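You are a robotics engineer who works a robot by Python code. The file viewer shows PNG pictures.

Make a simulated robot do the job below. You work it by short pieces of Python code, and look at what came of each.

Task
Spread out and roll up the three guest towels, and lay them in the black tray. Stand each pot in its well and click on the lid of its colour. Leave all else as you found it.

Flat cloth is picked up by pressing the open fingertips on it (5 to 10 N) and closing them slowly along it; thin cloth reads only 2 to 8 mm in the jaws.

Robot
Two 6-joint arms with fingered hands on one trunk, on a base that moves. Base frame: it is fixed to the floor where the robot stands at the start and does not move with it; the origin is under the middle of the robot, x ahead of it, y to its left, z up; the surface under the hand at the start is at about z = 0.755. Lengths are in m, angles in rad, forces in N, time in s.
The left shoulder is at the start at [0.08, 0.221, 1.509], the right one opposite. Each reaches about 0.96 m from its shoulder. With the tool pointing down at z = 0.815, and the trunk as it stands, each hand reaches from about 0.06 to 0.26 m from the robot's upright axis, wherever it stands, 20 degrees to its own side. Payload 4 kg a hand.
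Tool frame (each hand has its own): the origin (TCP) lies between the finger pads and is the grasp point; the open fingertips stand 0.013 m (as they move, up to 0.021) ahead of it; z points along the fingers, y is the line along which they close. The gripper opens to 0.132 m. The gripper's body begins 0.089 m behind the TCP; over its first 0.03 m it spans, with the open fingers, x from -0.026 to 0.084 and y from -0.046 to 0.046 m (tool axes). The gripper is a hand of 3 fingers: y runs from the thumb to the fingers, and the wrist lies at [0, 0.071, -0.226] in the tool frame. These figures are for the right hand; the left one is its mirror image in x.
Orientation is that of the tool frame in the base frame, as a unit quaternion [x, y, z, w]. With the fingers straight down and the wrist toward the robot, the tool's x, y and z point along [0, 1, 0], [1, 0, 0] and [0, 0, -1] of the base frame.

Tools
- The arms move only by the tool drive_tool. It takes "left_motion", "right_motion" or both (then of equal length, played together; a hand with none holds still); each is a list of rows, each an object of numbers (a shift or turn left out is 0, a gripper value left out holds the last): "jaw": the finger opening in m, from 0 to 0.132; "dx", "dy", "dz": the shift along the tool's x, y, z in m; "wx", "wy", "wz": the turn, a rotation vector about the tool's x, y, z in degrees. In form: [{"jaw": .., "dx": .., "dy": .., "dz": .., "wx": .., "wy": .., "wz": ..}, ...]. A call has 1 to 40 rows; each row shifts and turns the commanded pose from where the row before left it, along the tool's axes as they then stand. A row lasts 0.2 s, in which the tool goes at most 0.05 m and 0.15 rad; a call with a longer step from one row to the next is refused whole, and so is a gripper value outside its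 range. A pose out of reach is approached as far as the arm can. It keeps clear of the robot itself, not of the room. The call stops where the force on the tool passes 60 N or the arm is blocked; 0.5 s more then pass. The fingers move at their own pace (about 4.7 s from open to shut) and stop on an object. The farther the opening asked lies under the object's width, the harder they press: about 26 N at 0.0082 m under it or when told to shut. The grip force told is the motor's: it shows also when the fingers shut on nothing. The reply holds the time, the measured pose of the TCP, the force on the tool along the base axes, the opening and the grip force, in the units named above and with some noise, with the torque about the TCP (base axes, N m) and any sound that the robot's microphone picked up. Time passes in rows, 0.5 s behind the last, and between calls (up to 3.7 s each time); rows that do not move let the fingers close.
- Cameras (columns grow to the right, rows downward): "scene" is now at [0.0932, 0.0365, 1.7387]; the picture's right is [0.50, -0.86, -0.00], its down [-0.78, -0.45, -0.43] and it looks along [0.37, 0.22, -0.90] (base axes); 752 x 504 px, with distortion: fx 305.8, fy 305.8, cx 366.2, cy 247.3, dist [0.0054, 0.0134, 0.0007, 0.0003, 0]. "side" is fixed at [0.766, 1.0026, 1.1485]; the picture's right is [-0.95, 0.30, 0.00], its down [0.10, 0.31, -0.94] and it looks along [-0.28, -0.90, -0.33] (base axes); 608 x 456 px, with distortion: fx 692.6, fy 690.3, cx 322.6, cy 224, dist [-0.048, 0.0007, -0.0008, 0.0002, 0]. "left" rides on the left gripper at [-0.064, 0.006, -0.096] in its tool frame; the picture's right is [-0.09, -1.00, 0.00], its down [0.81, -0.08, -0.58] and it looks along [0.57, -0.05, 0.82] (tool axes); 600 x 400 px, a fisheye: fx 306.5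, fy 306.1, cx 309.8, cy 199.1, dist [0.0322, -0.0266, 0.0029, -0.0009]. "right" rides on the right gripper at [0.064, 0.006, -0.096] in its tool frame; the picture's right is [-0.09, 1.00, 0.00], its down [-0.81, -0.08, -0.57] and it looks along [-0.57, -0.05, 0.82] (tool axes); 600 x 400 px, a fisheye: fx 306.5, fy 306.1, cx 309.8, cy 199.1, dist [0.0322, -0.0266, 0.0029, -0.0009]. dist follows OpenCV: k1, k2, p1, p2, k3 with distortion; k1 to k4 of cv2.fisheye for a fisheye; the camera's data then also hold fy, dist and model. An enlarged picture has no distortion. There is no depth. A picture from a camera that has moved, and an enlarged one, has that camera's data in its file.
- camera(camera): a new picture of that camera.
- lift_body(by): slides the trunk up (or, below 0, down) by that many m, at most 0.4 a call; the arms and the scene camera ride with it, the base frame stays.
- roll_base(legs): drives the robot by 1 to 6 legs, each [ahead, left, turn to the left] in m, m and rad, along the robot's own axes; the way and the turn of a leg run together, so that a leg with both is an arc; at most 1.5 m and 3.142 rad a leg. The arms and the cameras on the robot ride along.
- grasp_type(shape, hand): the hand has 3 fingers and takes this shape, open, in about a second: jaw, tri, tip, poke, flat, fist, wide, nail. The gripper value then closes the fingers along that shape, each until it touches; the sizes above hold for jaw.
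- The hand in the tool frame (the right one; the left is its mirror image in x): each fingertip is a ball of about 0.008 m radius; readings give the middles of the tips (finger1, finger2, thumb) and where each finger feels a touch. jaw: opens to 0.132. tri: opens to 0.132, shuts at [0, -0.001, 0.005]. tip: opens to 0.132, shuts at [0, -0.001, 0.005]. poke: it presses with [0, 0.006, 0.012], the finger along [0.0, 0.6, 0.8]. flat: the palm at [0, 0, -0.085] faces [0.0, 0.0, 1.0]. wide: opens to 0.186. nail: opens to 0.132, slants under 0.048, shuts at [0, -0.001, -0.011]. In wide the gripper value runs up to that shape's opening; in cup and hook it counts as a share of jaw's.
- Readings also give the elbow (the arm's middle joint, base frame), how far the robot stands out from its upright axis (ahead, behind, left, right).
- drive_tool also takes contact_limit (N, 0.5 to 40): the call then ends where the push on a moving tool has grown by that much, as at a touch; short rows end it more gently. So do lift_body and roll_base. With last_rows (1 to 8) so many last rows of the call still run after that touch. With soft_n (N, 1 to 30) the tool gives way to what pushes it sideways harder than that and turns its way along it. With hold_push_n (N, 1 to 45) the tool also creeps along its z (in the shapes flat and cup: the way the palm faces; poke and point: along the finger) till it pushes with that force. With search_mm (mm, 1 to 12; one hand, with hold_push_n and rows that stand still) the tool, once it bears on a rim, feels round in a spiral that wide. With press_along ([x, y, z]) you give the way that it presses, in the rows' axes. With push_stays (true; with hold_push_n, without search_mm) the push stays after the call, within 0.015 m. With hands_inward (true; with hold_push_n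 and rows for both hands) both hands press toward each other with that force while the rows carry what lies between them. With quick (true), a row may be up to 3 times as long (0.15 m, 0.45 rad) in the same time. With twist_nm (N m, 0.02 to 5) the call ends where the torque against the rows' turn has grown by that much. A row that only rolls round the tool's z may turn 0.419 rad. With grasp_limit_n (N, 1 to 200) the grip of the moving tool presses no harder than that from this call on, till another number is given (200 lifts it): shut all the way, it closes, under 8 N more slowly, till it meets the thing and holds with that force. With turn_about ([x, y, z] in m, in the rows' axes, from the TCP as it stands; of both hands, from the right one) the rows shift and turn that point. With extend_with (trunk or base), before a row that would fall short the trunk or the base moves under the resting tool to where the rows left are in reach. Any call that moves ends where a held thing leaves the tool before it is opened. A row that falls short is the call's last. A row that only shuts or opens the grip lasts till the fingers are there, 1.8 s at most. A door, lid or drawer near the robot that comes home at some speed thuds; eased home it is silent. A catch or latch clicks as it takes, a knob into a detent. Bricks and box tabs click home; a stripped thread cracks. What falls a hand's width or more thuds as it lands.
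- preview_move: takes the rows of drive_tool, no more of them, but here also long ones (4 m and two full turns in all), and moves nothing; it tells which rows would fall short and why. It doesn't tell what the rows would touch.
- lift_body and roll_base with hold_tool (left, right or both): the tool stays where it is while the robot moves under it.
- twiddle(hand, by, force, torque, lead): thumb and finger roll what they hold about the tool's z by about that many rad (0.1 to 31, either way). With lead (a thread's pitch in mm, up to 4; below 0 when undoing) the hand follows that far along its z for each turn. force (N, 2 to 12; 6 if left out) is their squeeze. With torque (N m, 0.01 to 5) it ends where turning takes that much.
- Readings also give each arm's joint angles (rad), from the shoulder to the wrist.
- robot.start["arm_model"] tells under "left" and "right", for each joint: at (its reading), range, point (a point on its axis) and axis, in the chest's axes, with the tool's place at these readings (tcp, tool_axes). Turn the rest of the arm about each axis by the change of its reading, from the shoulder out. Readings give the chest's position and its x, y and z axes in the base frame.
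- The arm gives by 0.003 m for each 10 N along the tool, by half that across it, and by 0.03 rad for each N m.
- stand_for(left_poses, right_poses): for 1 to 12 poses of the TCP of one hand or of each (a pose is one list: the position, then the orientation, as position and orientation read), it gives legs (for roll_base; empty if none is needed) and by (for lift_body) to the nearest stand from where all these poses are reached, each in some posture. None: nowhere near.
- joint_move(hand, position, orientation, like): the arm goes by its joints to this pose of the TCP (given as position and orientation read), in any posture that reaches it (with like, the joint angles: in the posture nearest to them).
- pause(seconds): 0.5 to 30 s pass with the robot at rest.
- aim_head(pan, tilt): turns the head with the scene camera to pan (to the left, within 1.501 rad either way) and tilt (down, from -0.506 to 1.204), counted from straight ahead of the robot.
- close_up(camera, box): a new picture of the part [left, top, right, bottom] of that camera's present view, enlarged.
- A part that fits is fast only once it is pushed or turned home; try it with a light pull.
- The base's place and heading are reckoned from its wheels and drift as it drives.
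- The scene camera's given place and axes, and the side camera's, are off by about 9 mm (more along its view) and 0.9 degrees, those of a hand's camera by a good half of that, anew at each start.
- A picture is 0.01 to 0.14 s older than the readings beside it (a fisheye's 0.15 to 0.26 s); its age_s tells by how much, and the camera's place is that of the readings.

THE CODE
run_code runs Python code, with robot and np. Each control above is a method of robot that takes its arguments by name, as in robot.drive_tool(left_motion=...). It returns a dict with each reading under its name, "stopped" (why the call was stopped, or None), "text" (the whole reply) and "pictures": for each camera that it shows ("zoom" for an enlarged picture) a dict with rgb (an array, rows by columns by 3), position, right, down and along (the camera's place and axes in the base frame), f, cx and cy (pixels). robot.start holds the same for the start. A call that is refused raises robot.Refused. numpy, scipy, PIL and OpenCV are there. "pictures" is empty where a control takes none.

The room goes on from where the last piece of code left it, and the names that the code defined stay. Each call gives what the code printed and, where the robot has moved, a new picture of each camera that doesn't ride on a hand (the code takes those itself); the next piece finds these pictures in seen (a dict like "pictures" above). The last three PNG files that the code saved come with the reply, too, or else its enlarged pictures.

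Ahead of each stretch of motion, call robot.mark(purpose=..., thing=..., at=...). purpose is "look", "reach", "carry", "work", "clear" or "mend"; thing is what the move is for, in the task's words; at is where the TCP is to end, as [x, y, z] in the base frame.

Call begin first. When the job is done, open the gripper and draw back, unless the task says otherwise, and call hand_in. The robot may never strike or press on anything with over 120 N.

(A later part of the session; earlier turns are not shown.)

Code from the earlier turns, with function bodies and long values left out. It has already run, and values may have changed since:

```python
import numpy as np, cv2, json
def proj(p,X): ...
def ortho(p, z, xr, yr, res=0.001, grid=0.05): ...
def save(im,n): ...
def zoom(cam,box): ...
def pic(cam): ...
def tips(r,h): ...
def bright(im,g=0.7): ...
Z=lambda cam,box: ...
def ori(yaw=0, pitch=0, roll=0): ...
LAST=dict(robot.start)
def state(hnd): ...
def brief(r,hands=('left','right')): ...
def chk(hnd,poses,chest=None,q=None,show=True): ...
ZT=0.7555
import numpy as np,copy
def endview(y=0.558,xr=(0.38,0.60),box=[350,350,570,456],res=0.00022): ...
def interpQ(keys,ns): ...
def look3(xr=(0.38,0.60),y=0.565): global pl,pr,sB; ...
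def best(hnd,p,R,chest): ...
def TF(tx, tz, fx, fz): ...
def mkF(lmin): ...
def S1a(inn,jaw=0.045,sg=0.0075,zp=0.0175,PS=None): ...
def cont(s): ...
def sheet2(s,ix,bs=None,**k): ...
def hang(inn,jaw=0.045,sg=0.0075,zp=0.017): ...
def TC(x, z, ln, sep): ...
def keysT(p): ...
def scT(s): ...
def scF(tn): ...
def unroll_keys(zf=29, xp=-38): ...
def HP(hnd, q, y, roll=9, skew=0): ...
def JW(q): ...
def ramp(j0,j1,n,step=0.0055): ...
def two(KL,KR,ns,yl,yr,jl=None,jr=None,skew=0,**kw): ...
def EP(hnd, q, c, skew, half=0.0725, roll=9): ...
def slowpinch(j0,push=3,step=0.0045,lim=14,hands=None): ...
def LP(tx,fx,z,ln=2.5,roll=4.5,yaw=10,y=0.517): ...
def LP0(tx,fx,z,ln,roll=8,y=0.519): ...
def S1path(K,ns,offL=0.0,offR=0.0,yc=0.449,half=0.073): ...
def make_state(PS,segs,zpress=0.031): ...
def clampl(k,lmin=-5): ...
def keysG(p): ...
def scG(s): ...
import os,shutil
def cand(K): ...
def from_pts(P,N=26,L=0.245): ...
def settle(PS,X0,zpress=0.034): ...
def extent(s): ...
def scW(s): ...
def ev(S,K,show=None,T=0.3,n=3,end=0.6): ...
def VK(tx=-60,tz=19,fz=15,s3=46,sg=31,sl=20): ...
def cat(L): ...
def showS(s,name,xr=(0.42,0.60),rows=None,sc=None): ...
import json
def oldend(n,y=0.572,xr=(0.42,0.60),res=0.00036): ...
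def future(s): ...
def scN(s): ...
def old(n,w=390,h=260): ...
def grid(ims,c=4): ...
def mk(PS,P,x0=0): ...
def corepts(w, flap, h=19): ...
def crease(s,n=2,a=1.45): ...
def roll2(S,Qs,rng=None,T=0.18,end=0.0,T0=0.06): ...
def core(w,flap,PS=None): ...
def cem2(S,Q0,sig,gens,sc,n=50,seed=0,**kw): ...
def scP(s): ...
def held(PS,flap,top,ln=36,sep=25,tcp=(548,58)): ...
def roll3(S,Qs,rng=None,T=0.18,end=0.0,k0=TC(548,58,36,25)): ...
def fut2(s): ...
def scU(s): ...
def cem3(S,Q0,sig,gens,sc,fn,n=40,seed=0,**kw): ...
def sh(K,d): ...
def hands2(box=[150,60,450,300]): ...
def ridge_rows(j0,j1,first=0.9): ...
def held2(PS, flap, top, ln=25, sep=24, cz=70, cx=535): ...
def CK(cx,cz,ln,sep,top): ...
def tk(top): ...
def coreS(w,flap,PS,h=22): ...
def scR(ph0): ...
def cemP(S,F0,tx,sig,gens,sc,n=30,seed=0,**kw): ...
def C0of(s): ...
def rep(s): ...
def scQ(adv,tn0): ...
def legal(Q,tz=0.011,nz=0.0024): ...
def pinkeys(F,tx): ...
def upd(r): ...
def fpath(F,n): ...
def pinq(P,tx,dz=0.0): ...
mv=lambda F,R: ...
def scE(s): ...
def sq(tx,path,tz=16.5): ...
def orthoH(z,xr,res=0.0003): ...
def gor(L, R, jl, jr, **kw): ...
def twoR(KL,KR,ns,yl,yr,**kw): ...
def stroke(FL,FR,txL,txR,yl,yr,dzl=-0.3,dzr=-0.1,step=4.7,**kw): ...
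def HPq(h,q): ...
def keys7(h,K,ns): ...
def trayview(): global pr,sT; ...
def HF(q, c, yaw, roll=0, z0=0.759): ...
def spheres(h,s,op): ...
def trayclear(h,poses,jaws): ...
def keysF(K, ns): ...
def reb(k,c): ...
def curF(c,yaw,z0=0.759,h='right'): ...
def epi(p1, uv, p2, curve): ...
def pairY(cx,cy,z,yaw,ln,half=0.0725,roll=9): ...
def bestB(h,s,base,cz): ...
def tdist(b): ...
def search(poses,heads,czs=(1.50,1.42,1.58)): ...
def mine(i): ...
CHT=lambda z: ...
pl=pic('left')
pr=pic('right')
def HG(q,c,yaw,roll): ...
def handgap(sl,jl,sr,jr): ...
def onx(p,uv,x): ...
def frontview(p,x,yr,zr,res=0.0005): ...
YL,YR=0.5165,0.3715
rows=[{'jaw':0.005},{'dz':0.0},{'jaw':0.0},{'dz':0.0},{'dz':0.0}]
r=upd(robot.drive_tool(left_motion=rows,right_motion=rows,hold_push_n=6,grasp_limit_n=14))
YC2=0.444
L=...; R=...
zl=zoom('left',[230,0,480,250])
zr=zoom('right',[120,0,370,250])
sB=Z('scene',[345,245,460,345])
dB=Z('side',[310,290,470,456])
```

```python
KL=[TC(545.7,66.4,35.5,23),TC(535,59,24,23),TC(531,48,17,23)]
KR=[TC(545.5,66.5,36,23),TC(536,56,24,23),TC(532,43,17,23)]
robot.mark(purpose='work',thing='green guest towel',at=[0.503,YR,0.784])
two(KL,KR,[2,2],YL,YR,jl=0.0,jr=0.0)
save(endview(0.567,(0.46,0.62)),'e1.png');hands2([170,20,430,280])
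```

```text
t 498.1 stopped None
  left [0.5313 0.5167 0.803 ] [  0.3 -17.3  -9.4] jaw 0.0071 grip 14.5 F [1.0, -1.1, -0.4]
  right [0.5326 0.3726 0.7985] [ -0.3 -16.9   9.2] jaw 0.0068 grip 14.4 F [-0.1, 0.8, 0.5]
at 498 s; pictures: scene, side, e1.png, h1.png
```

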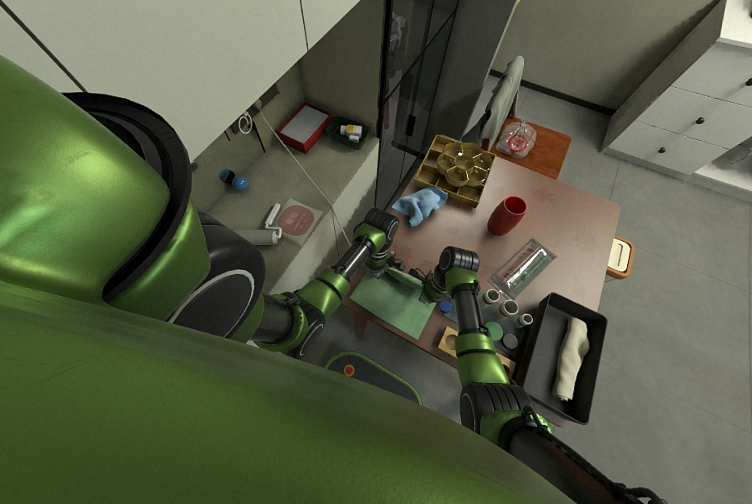

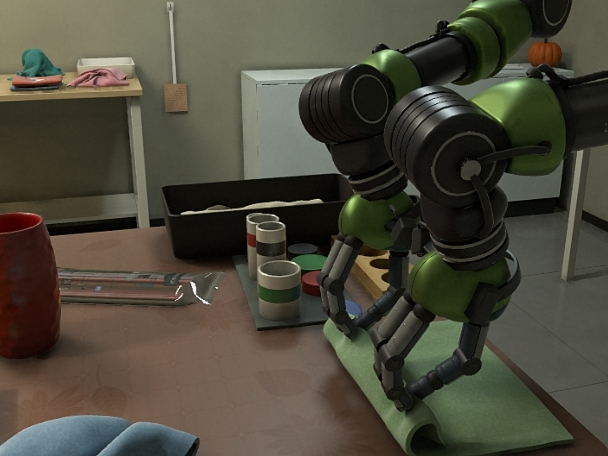

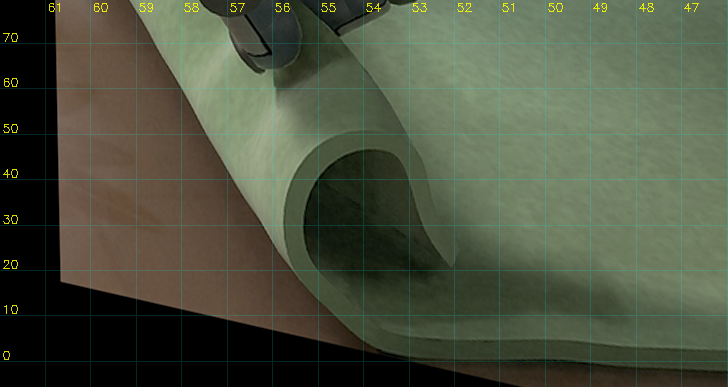

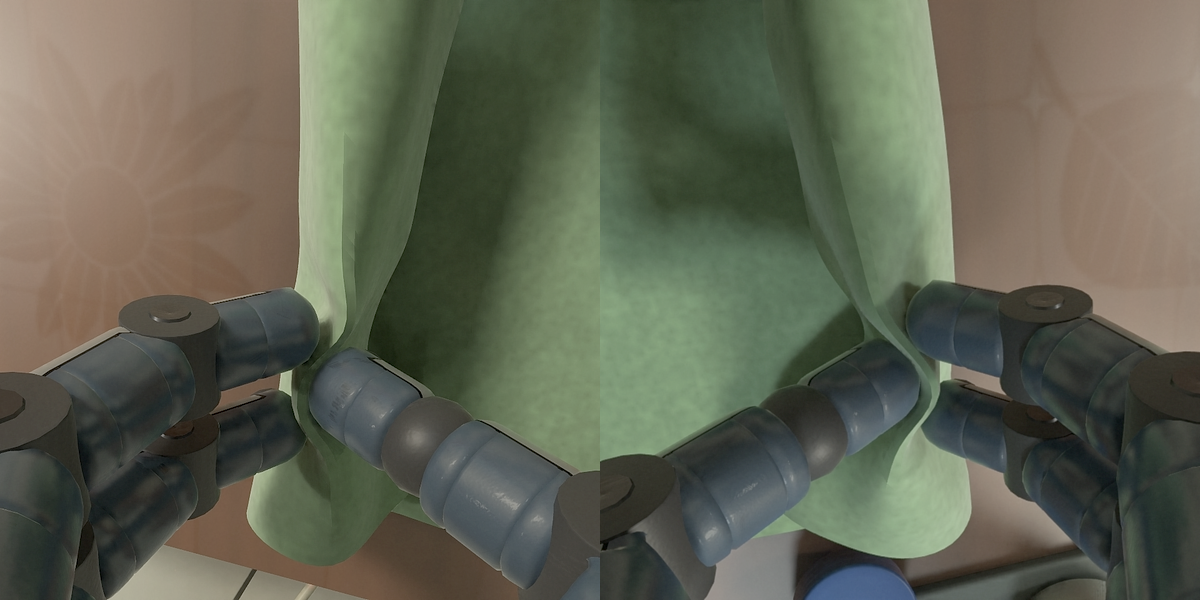

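```python
fs=sorted([f[:-10] for f in os.listdir('pics') if f.endswith('_zoom.json')],key=lambda n:os.path.getmtime('pics/%s_zoom.json'%n))
side=[]
for n in fs:
    j=json.load(open('pics/%s_zoom.json'%n))
    if abs(j['position'][1]-1.0026)<0.01:side.append(n)
print(len(side),side[-60:])
sel=side[-58:-22]
save(grid([oldend(n,0.572,(0.42,0.60),0.00046) for n in sel],4),'m1.png')
```

```text
165 ['268', '366', '914', '177', '032', '465', '563', '150', '444', '1034', '359', '556', '525', '1009', '095', '169', '660', '045', '459', '1015', '701', '311', '098', '086', '187', '440', '1066', '818', '287', '848', '488', '471', '814', '332', '922', '581', '722', '004', '318', '067', '162', '394', '447', '797', '734', '1029', '102', '220', '966', '536', '609', '009', '748', '091', '476', '840', '068', '855', '911', '346']
at 498 s; pictures: m1.png
```

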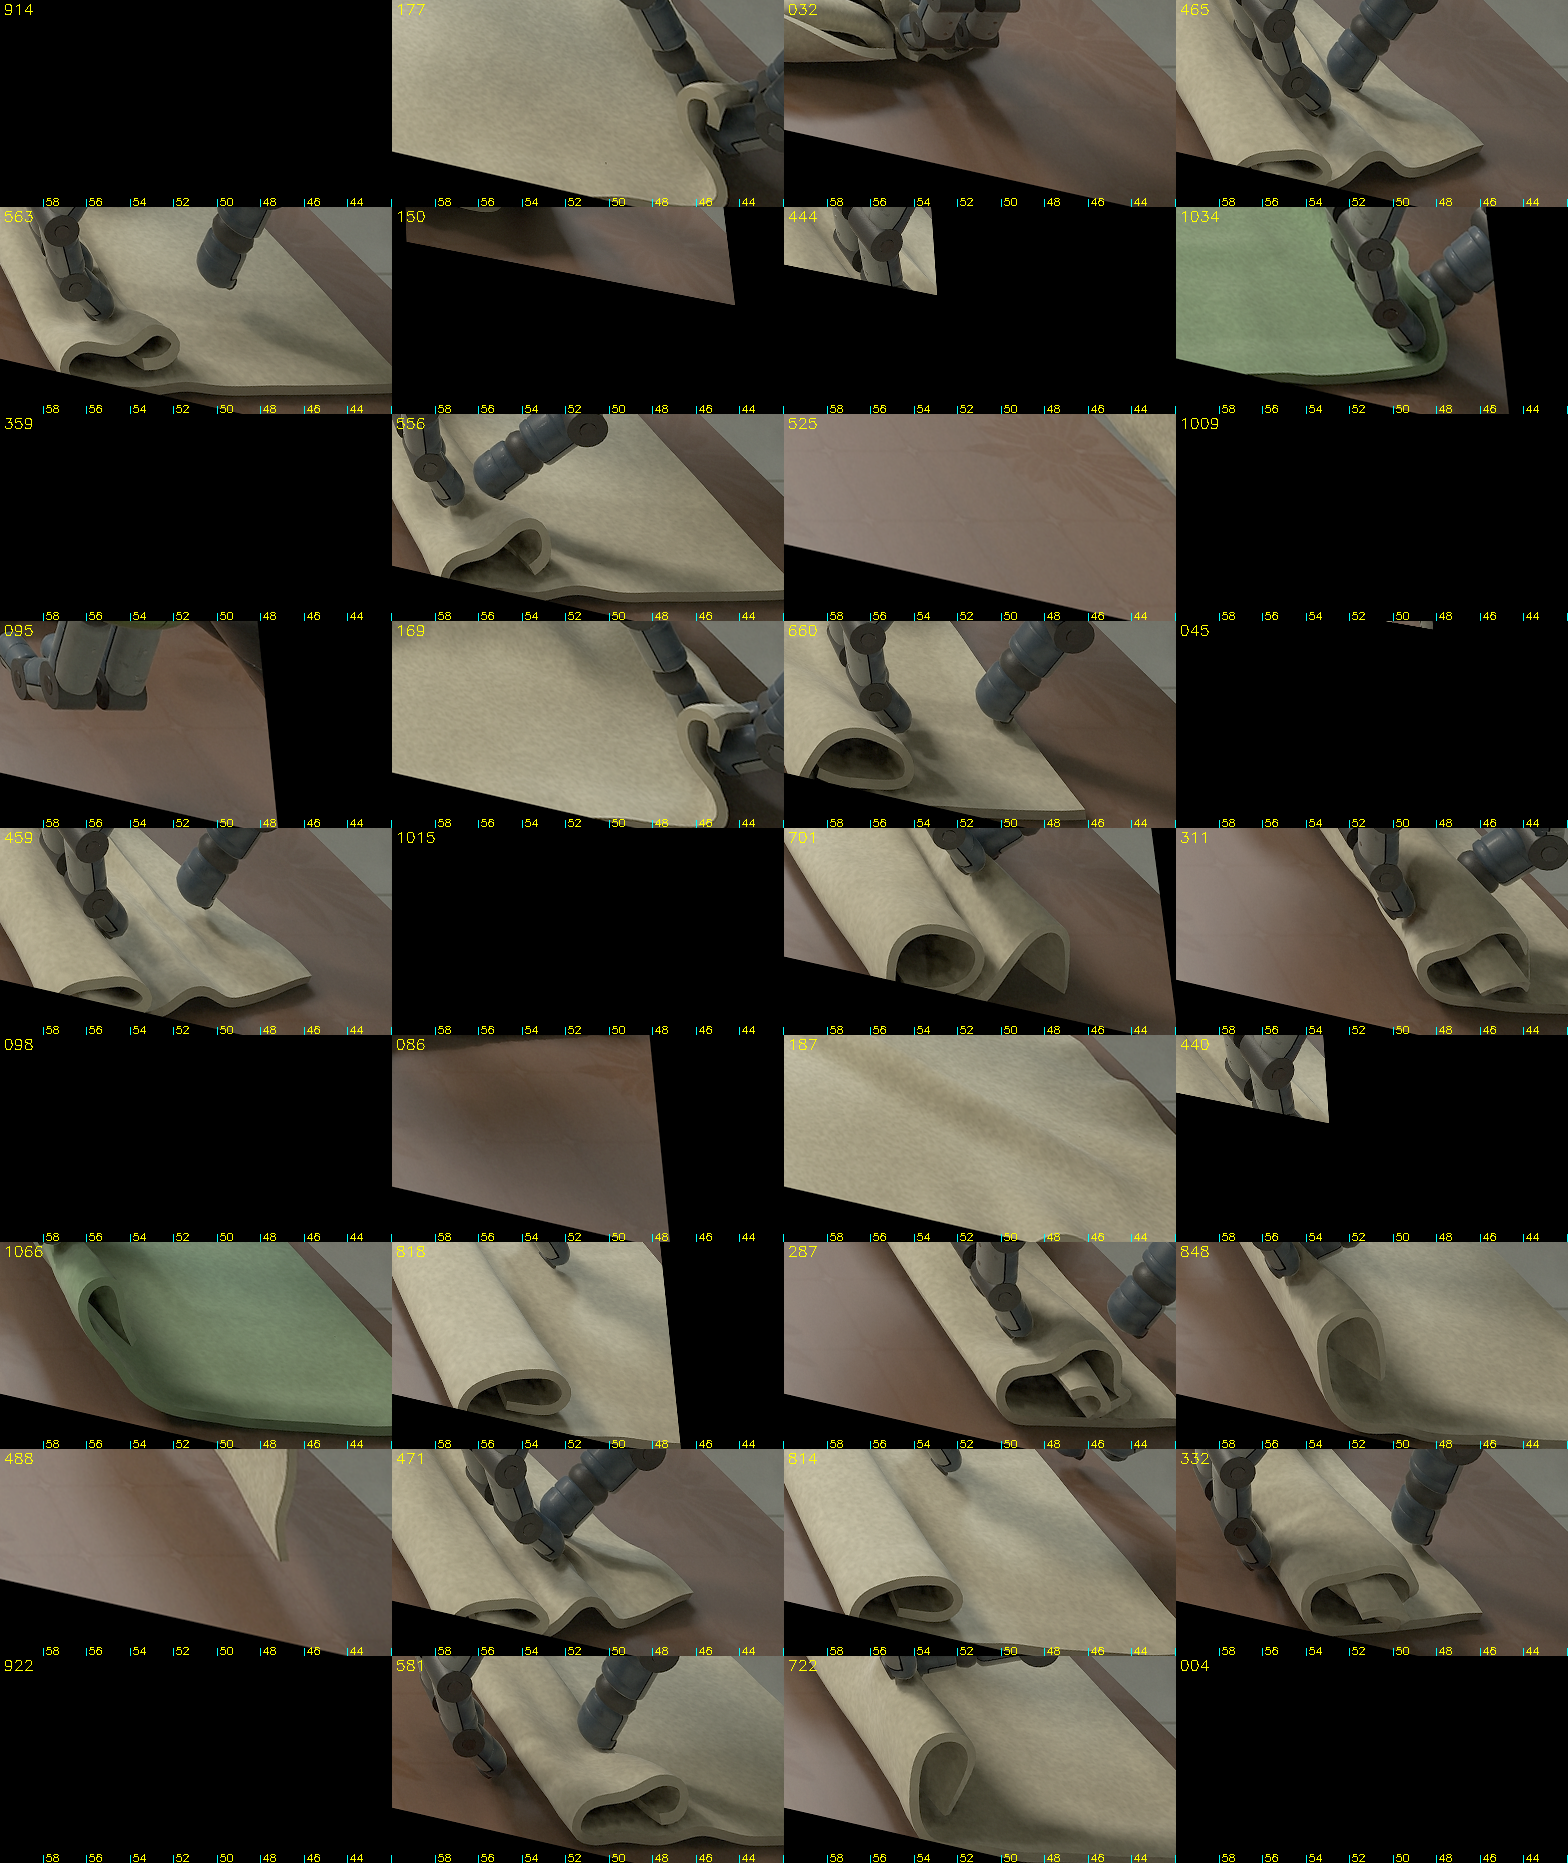

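```python
side=sorted(side,key=int);sel=[n for n in side if 700<=int(n)<=900];print(sel)
save(grid([oldend(n,0.572,(0.42,0.60),0.00046) for n in sel],4),'m1.png')
```

```text
['701', '707', '711', '712', '715', '722', '728', '734', '740', '748', '754', '760', '767', '774', '781', '790', '797', '806', '814', '818', '827', '835', '840', '848', '855', '862', '869', '876', '885', '894', '899']
at 498 s; pictures: m1.png
```

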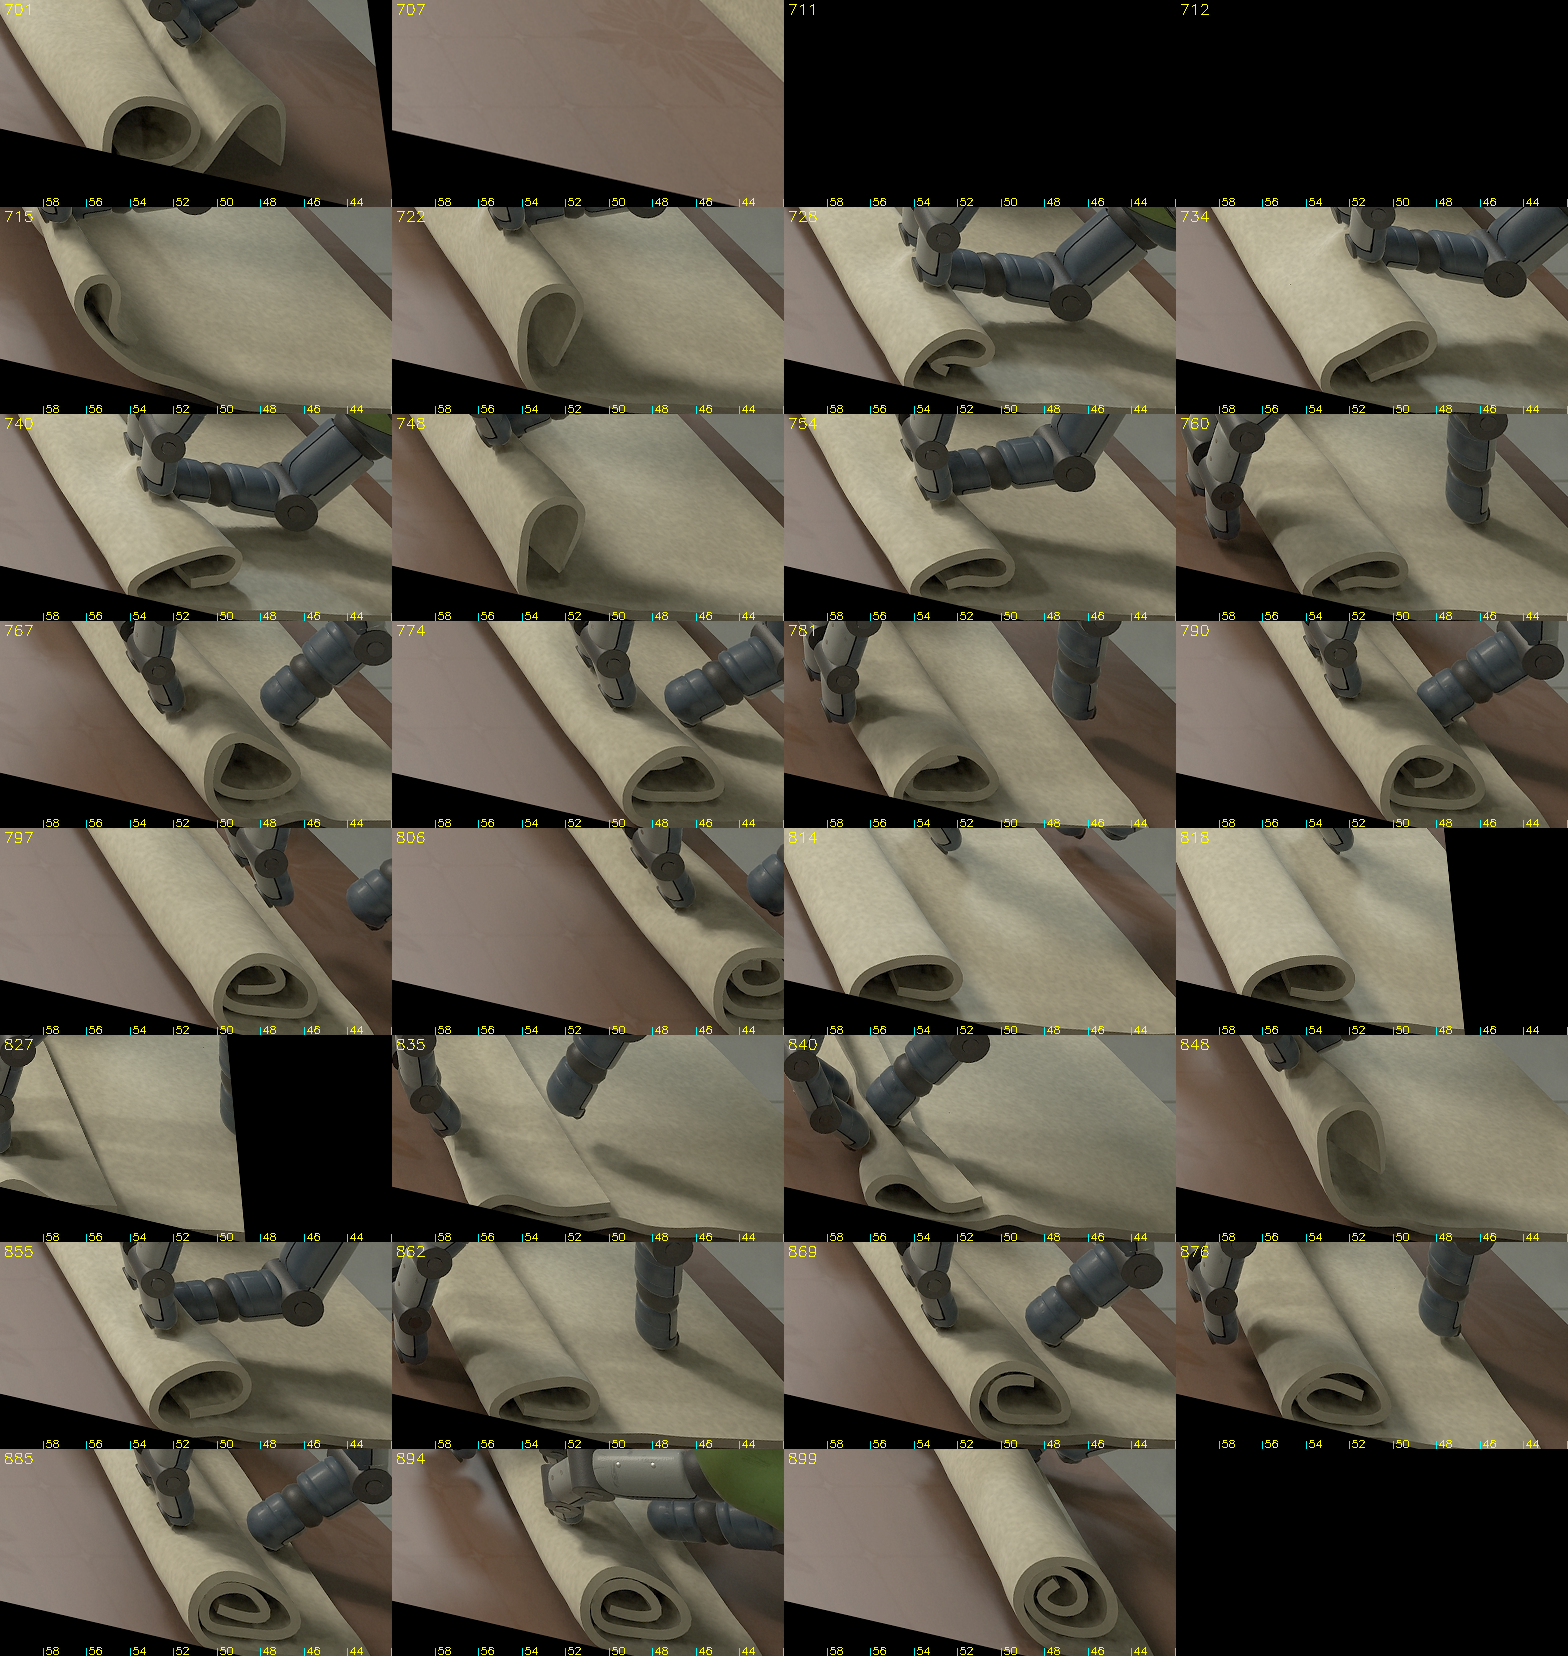

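```python
KL=[TC(531.3,47.5,17.3,23),TC(533,41.5,24,23),TC(517,37,24,23),TC(504,31.5,30,23),TC(498,27.5,37,23)]
KR=[TC(532.6,43,17,23),TC(531,37,24,23),TC(513,33,24,23),TC(500,29,30,23),TC(494,27,37,23)]
two(KL,KR,[2,2,2,1],YL+0.001,YR+0.001,jl=0.0,jr=0.0)
look3((0.44,0.60),0.568)
```

```text
t 500.1 stopped None
  left [0.4975 0.517  0.7832] [ -0.  -37.1  -8.9] jaw 0.0074 grip 14.4 F [0.8, -2.2, 0.0]
  right [0.4938 0.3719 0.7831] [ -0.  -37.2   8.9] jaw 0.0065 grip 13.6 F [-0.1, 0.9, -0.1]
at 503 s; pictures: scene, side, e1.png, h1.png, o1.png
```

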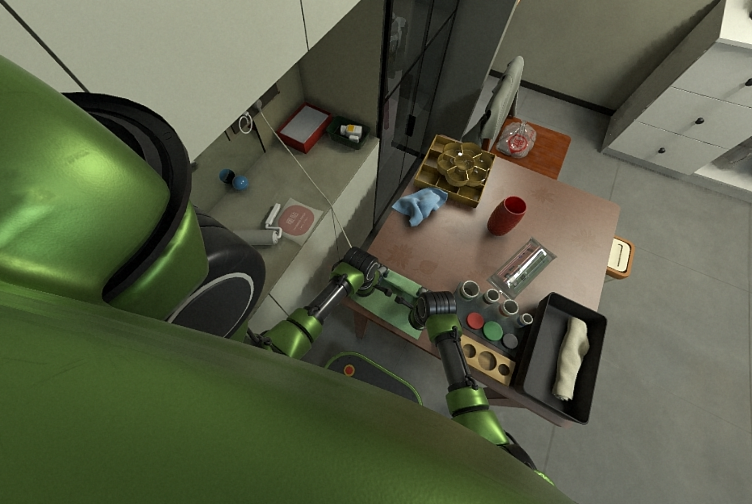

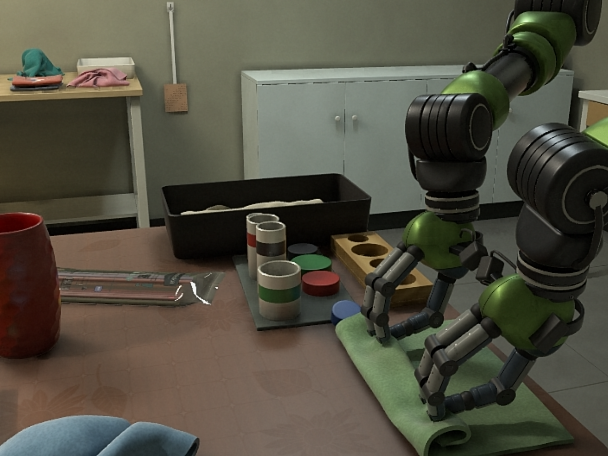

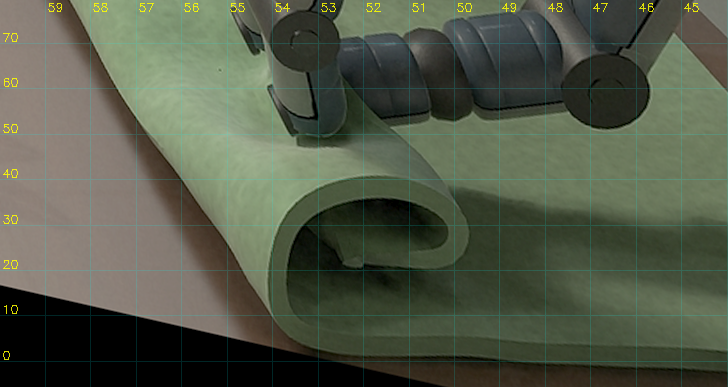

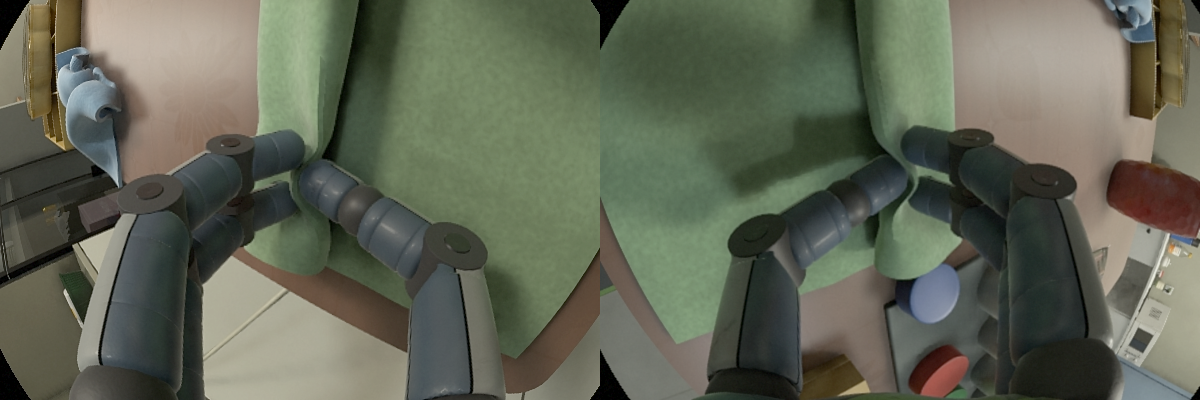

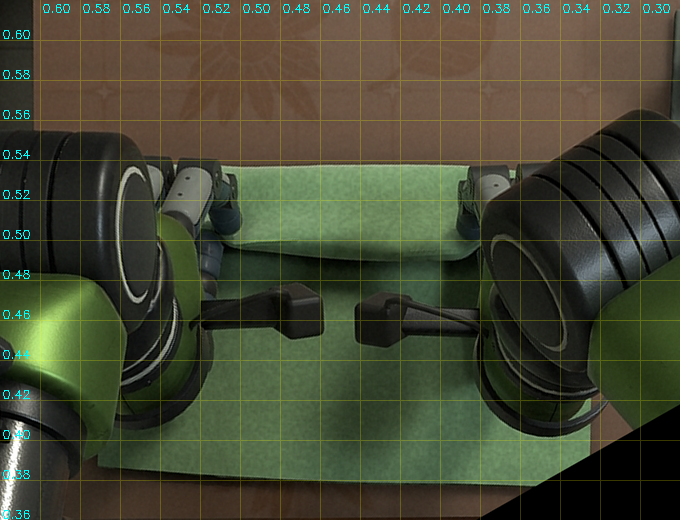

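```python
for cz in(1.50,1.53,1.56,1.585):
    o=[]
    for q in[TF(433,11.4,560,13),TF(394,11,505,12.5),TF(394,11.5,470,18),TF(384,11.6,468,15),TF(375,14.5,430,25),TF(352,17,388,34),TF(390,26,500,41)]:
        a=HP('left',q,0.518);b=HP('right',q,0.373)
        o.append((round(best('left',a[:3],ori(*a[3:]),CHT(cz))[0],2),round(best('right',b[:3],ori(*b[3:]),CHT(cz))[0],2)))
    print(cz,np.array(o).T)
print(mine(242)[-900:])
```

```text
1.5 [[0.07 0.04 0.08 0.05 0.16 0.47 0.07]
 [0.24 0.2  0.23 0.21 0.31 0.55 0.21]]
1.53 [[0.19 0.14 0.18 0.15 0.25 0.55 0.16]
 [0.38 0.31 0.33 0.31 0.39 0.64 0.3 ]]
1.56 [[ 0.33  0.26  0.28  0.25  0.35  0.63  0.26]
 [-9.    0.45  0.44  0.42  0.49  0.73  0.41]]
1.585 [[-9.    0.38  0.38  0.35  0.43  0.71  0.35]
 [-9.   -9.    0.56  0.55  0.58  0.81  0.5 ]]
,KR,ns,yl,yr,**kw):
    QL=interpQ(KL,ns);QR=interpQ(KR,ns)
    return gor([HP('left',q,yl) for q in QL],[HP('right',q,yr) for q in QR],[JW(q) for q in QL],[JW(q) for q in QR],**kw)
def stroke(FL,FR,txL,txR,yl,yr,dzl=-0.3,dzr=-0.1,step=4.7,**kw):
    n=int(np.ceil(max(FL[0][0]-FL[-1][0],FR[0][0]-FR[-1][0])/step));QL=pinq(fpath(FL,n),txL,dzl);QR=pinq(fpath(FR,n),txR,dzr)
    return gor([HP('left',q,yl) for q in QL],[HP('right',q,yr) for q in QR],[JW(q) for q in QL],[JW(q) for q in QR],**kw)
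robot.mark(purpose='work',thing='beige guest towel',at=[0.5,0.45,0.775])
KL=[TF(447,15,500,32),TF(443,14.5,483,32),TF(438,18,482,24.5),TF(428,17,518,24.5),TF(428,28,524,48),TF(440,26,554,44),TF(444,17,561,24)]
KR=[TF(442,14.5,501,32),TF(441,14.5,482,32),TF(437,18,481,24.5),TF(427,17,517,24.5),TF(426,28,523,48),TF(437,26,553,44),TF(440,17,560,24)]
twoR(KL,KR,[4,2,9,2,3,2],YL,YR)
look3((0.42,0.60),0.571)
at 503 s; pictures: none, as the robot has not moved
```

```python
YL,YR=0.518,0.373
KL=[TC(497.5,27.7,37,23),TF(477,17.5,505,29),TF(458,17,501,20.5),TF(428,15.5,533,20.5),TF(426,26,538,43),TF(450,26,578,41),TF(457,16,587,22),TF(457,11.4,587,13)]
KR=[TC(493.8,27.5,37,23)]+sh(KL[1:],-4)
robot.mark(purpose='work',thing='green guest towel',at=[0.518,YR,0.772])
twoR(KL,KR,[2,3,12,2,3,2,1],YL,YR,grasp_limit_n=8)
look3((0.44,0.62),0.568)
```

```text
t 509.9 stopped None
  left [0.522  0.5187 0.772 ] [-0.3 -0.8 -8.9] jaw 0.1132 grip 0.0 F [0.9, -0.7, 0.3]
  right [0.5179 0.3733 0.7719] [-0.1 -0.6  9.1] jaw 0.1156 grip 0.0 F [0.6, 0.1, 1.3]
at 510 s; pictures: scene, side, e1.png, h1.png, o1.png
```

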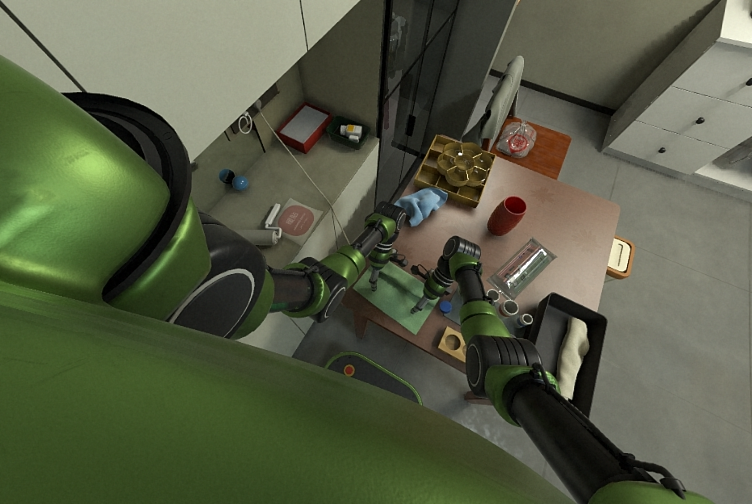

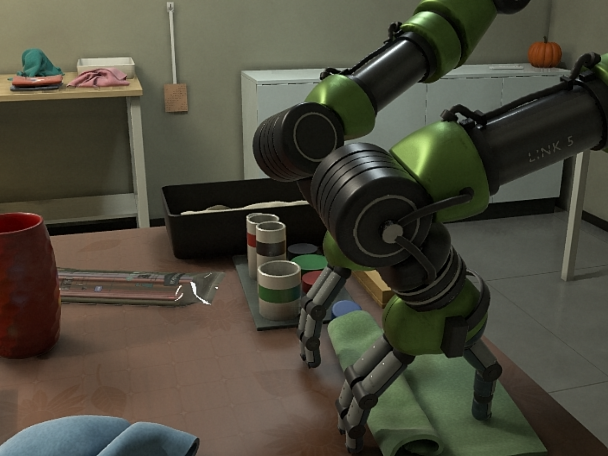

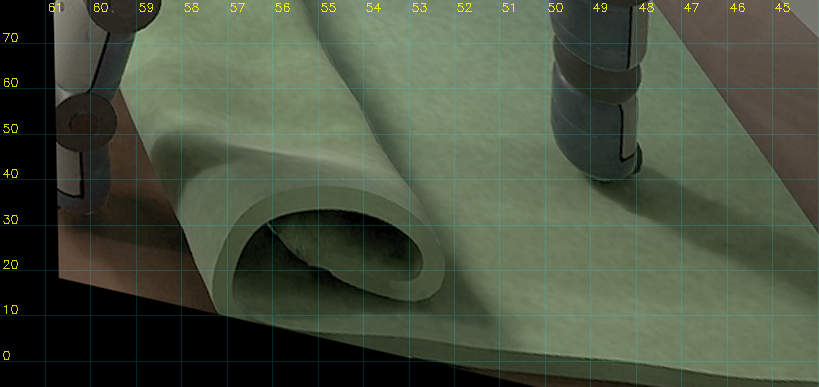

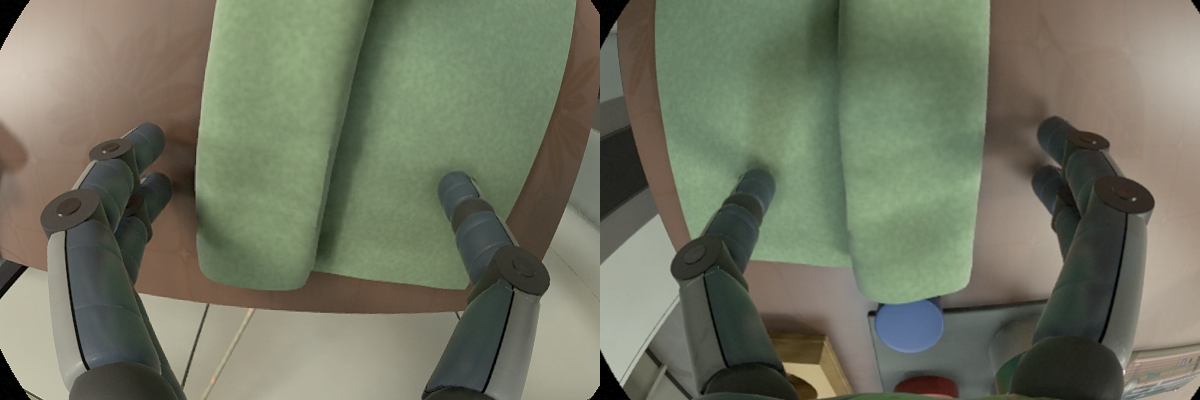

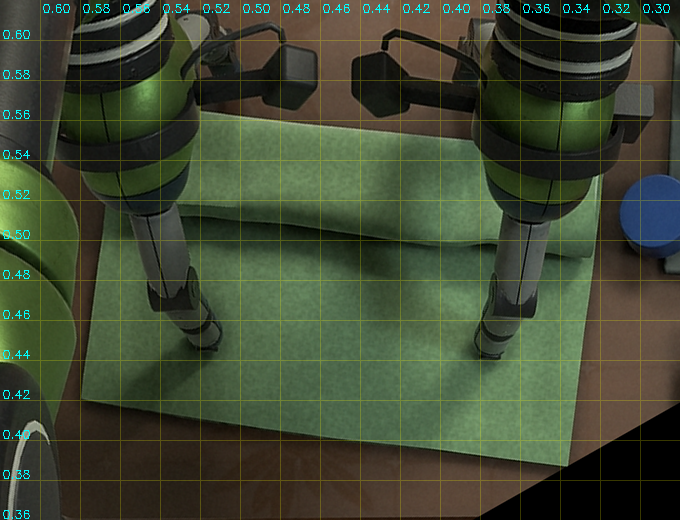

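```python
def isgreen(im):
    im=im.astype(float);return im[...,1]>im[...,0]*1.02+2
def lineU(p,c,yaw,z,u0,u1,test=isgreen,off=0.0):
    a=np.radians(yaw);n=np.array([np.cos(a),np.sin(a)]);l=np.array([-n[1],n[0]]);u=np.arange(u0,u1,0.5)
    X=np.c_[np.array(c)+u[:,None]/1e3*n+off*l,np.full(len(u),z)];uv=proj(p,X).astype(np.float32)
    v=cv2.remap(p['rgb'],uv[None,:,0],uv[None,:,1],cv2.INTER_LINEAR)[0];return u,test(v)
def rearU(h,c,yaw,u0,u1,z=0.770,test=isgreen,p=None):
    p=pic(h) if p is None else p;o=[]
    for off in(0.02,0.03,0.04):
        u,m=lineU(p,c,yaw,z,u0,u1,test,off*(-1 if h=='left' else 1));i=np.argmin(m);o.append(u[i])
    return np.array(o)
SK=-7.0;cL=np.array([0.457,0.5187]);cR=np.array([0.441,0.3745])
rl=rearU('left',cL,SK,85,135);rr=rearU('right',cR,SK,85,135);print(rl,rr)
RLu,RRu=float(np.median(rl)),float(np.median(rr))
assert 100<RLu<118 and 98<RRu<118
def strokeS(FL,FR,cL,cR,sk,dzl=-0.3,dzr=-0.1,step=4.7,txL=0,txR=0):
    n=int(np.ceil(max(FL[0][0]-FL[-1][0],FR[0][0]-FR[-1][0])/step));QL=pinq(fpath(FL,n),txL,dzl);QR=pinq(fpath(FR,n),txR,dzr)
    return [HG(q,cL,sk,-9) for q in QL],[HG(q,cR,sk,9) for q in QR],[JW(q) for q in QL],[JW(q) for q in QR]
FS1=[(4,11.8),(-5,13.5),(-15,21),(-25,27.5),(-39,31),(-53,33.5),(-68,33),(-75,32)]
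L,R,jl,jr=strokeS([(RLu+15,12.6)]+mv(FS1,RLu),[(RRu+15,12.6)]+mv(FS1,RRu),cL,cR,SK,-0.5,-0.3)
sl,sr=state('left'),state('right');a=HG(TF(0,11.2,RLu+15,12.6),cL,SK,-9);b=HG(TF(0,11.2,RRu+15,12.6),cR,SK,9)
up_=np.array([0,0,0.004,0,0,0])
L=[(2*sl+a)/3+up_*0.4,(sl+2*a)/3+up_*0.4,a]+L;R=[(2*sr+b)/3+up_,(sr+5*b)/6+up_,b]+R
jl=list(np.linspace(0.113,JW(TF(0,11.2,RLu+15,12.6)),4)[1:])+jl;jr=list(np.linspace(0.115,JW(TF(0,11.2,RRu+15,12.6)),4)[1:])+jr
chk('left',L);chk('right',R)
robot.mark(purpose='work',thing='green guest towel',at=[float(v) for v in R[-1][:3]])
gor(L,R,jl,jr)
look3((0.42,0.60),0.574);print(tips(LAST,'left'),tips(LAST,'right'))
```

```text
[110.5 110.5 110.5] [103.5 103.5 103. ]
left margin,row,joint (np.float64(0.09), 6, 4) max step 0.07 end q [-0.08 -0.21  1.55  0.11 -1.56 -0.14]
right margin,row,joint (np.float64(0.25), 1, 4) max step 0.08 end q [-0.73 -0.13  1.46  0.18 -1.33  0.71]
t 514.5 stopped stopped in row 21 (left hand): the held thing left the tool; the commanded pose is now the measured one
  left [0.4775 0.5156 0.7838] [ -7.  -23.7  -8.8] jaw 0.0338 grip 0.1 F [0.9, -0.9, -0.9]
  right [0.4578 0.3717 0.783 ] [ -6.7 -27.3   8.8] jaw 0.0279 grip 8.1 F [0.0, 0.7, 0.7]
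t 516.6 stopped None
  left [0.4724 0.517  0.7815] [ -6.9 -28.   -9.2] jaw 0.0174 grip 0.7 F [1.0, -1.0, -0.5]
  right [0.4533 0.373  0.7821] [ -6.8 -33.3   9. ] jaw 0.0133 grip 0.9 F [0.2, 0.3, 0.1]
[[0.4872 0.5023 0.7865]
 [0.4906 0.5264 0.7822]
 [0.4604 0.5181 0.7707]] [[0.4678 0.3846 0.7868]
 [0.4679 0.3602 0.784 ]
 [0.4433 0.3741 0.7712]]
at 517 s; pictures: scene, side, e1.png, h1.png, o1.png
```

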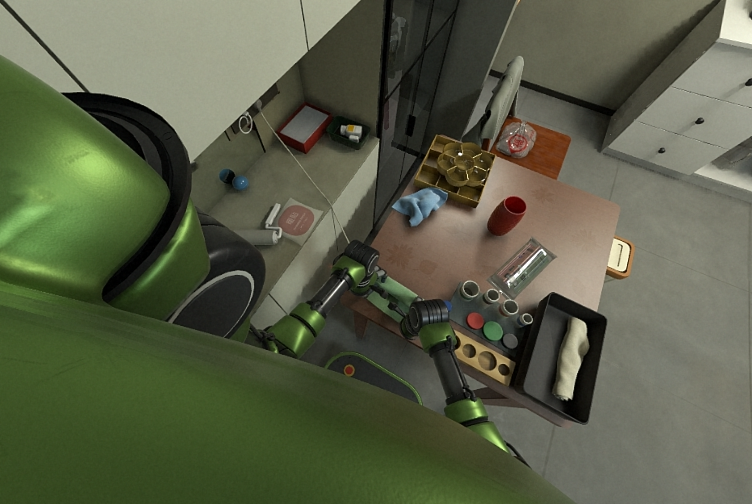

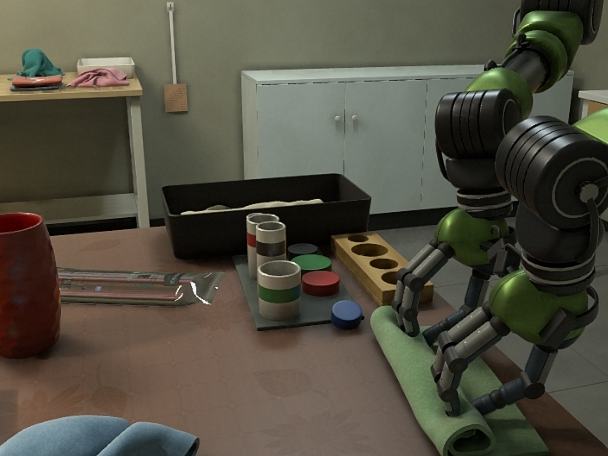

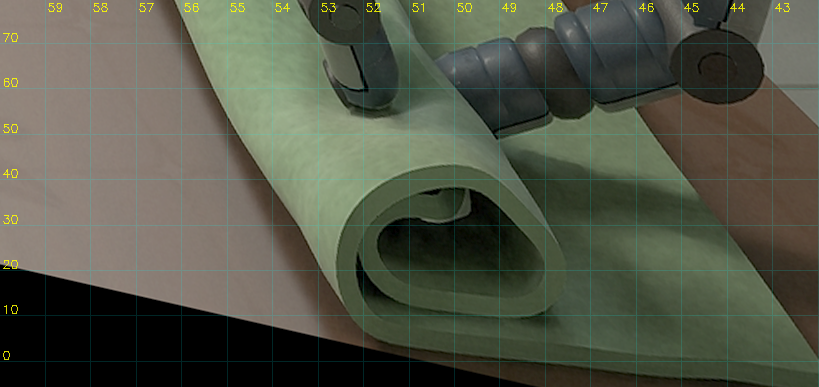

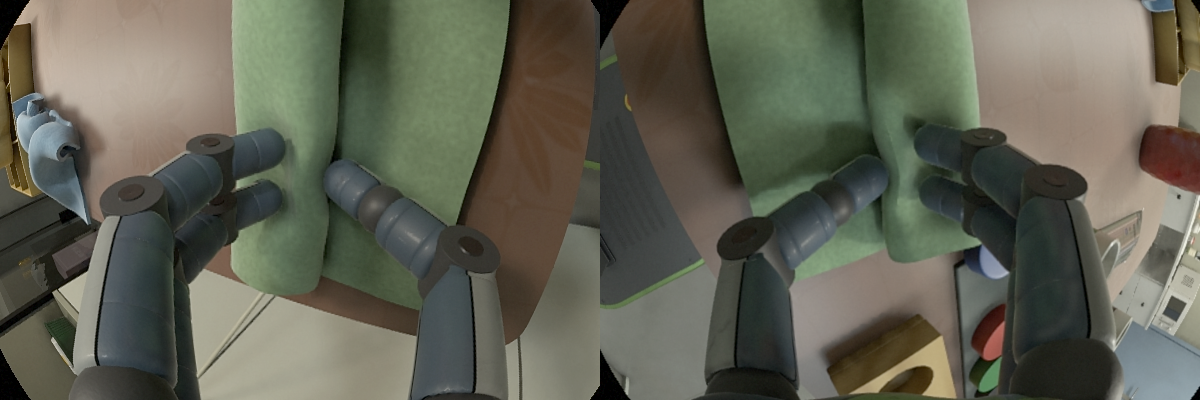

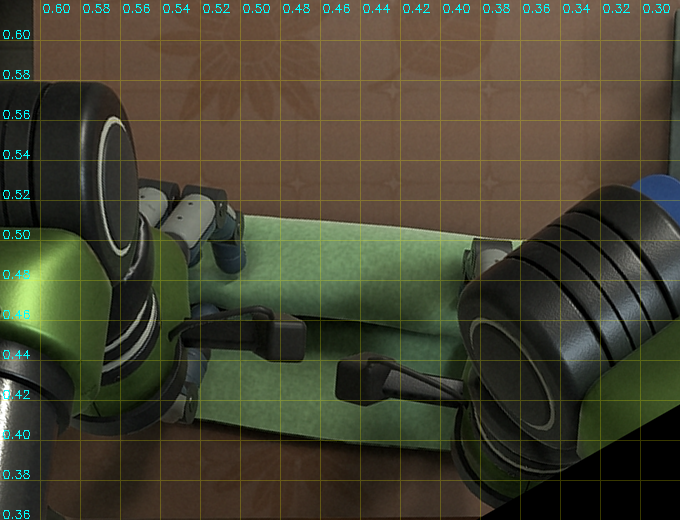

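```python
def twoS(KL,KR,ns,cL,cR,sk,**kw):
    QL=interpQ(KL,ns);QR=interpQ(KR,ns)
    return [HG(q,cL,sk,-9) for q in QL],[HG(q,cR,sk,9) for q in QR],[JW(q) for q in QL],[JW(q) for q in QR]
kl0=curF(cL,SK,ZT,'left');kr0=curF(cR,SK,ZT,'right');print(kl0,kr0)
KL=[kl0,TF(-6,18,33,26.5),TF(-64,18,35,26),TF(-60,29,43,49),TF(-37,27,72,45),TF(-33,17,80,24),TF(-33,11.1,79,12.6)]
KR=[kr0,TF(-8,18,29,26.5),TF(-65,18,33,26),TF(-61,29,42,49),TF(-39,27,71,45),TF(-36,17,79,24),TF(-36,11.2,78,12.6)]
L,R,jl,jr=twoS(KL,KR,[2,11,2,2,2,1],cL,cR,SK);chk('left',L);chk('right',R)
robot.mark(purpose='work',thing='green guest towel',at=[float(v) for v in R[-1][:3]])
gor(L,R,jl,jr)
look3((0.40,0.58),0.576);print(tips(LAST,'left'),tips(LAST,'right'))
print(rearU('left',cL,SK,35,90,p=pl),rearU('right',cR,SK,35,90,p=pr))
```

```text
(np.float64(32.57026172607458), np.float64(29.987323681478845), np.float64(28.010215206725135), 33.9) (np.float64(27.31184669672631), np.float64(31.03079733051174), np.float64(33.344118509834956), 29.799999999999997)
left margin,row,joint (np.float64(0.04), 12, 4) max step 0.18 end q [-0.09  0.14  1.12  0.11 -1.95 -0.08]
right margin,row,joint (np.float64(0.24), 18, 4) max step 0.21 end q [-0.47  0.19  1.05  0.48 -1.76  0.5 ]
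t 521.4 stopped None
  left [0.48   0.5156 0.7737] [-6.9 -1.3 -8.8] jaw 0.0967 grip 0.1 F [1.3, -0.1, 4.5]
  right [0.4621 0.3734 0.7735] [-7.  -1.4  9.3] jaw 0.0964 grip 5.9 F [1.0, 1.1, 5.4]
[[0.5336 0.4954 0.7719]
 [0.5388 0.5197 0.7678]
 [0.4241 0.5223 0.7691]] [[0.519  0.3796 0.772 ]
 [0.517  0.3556 0.7681]
 [0.4068 0.3803 0.7672]]
[89.5 87.  88.5] [80.  78.5 79.5]
at 522 s; pictures: scene, side, e1.png, h1.png, o1.png
```

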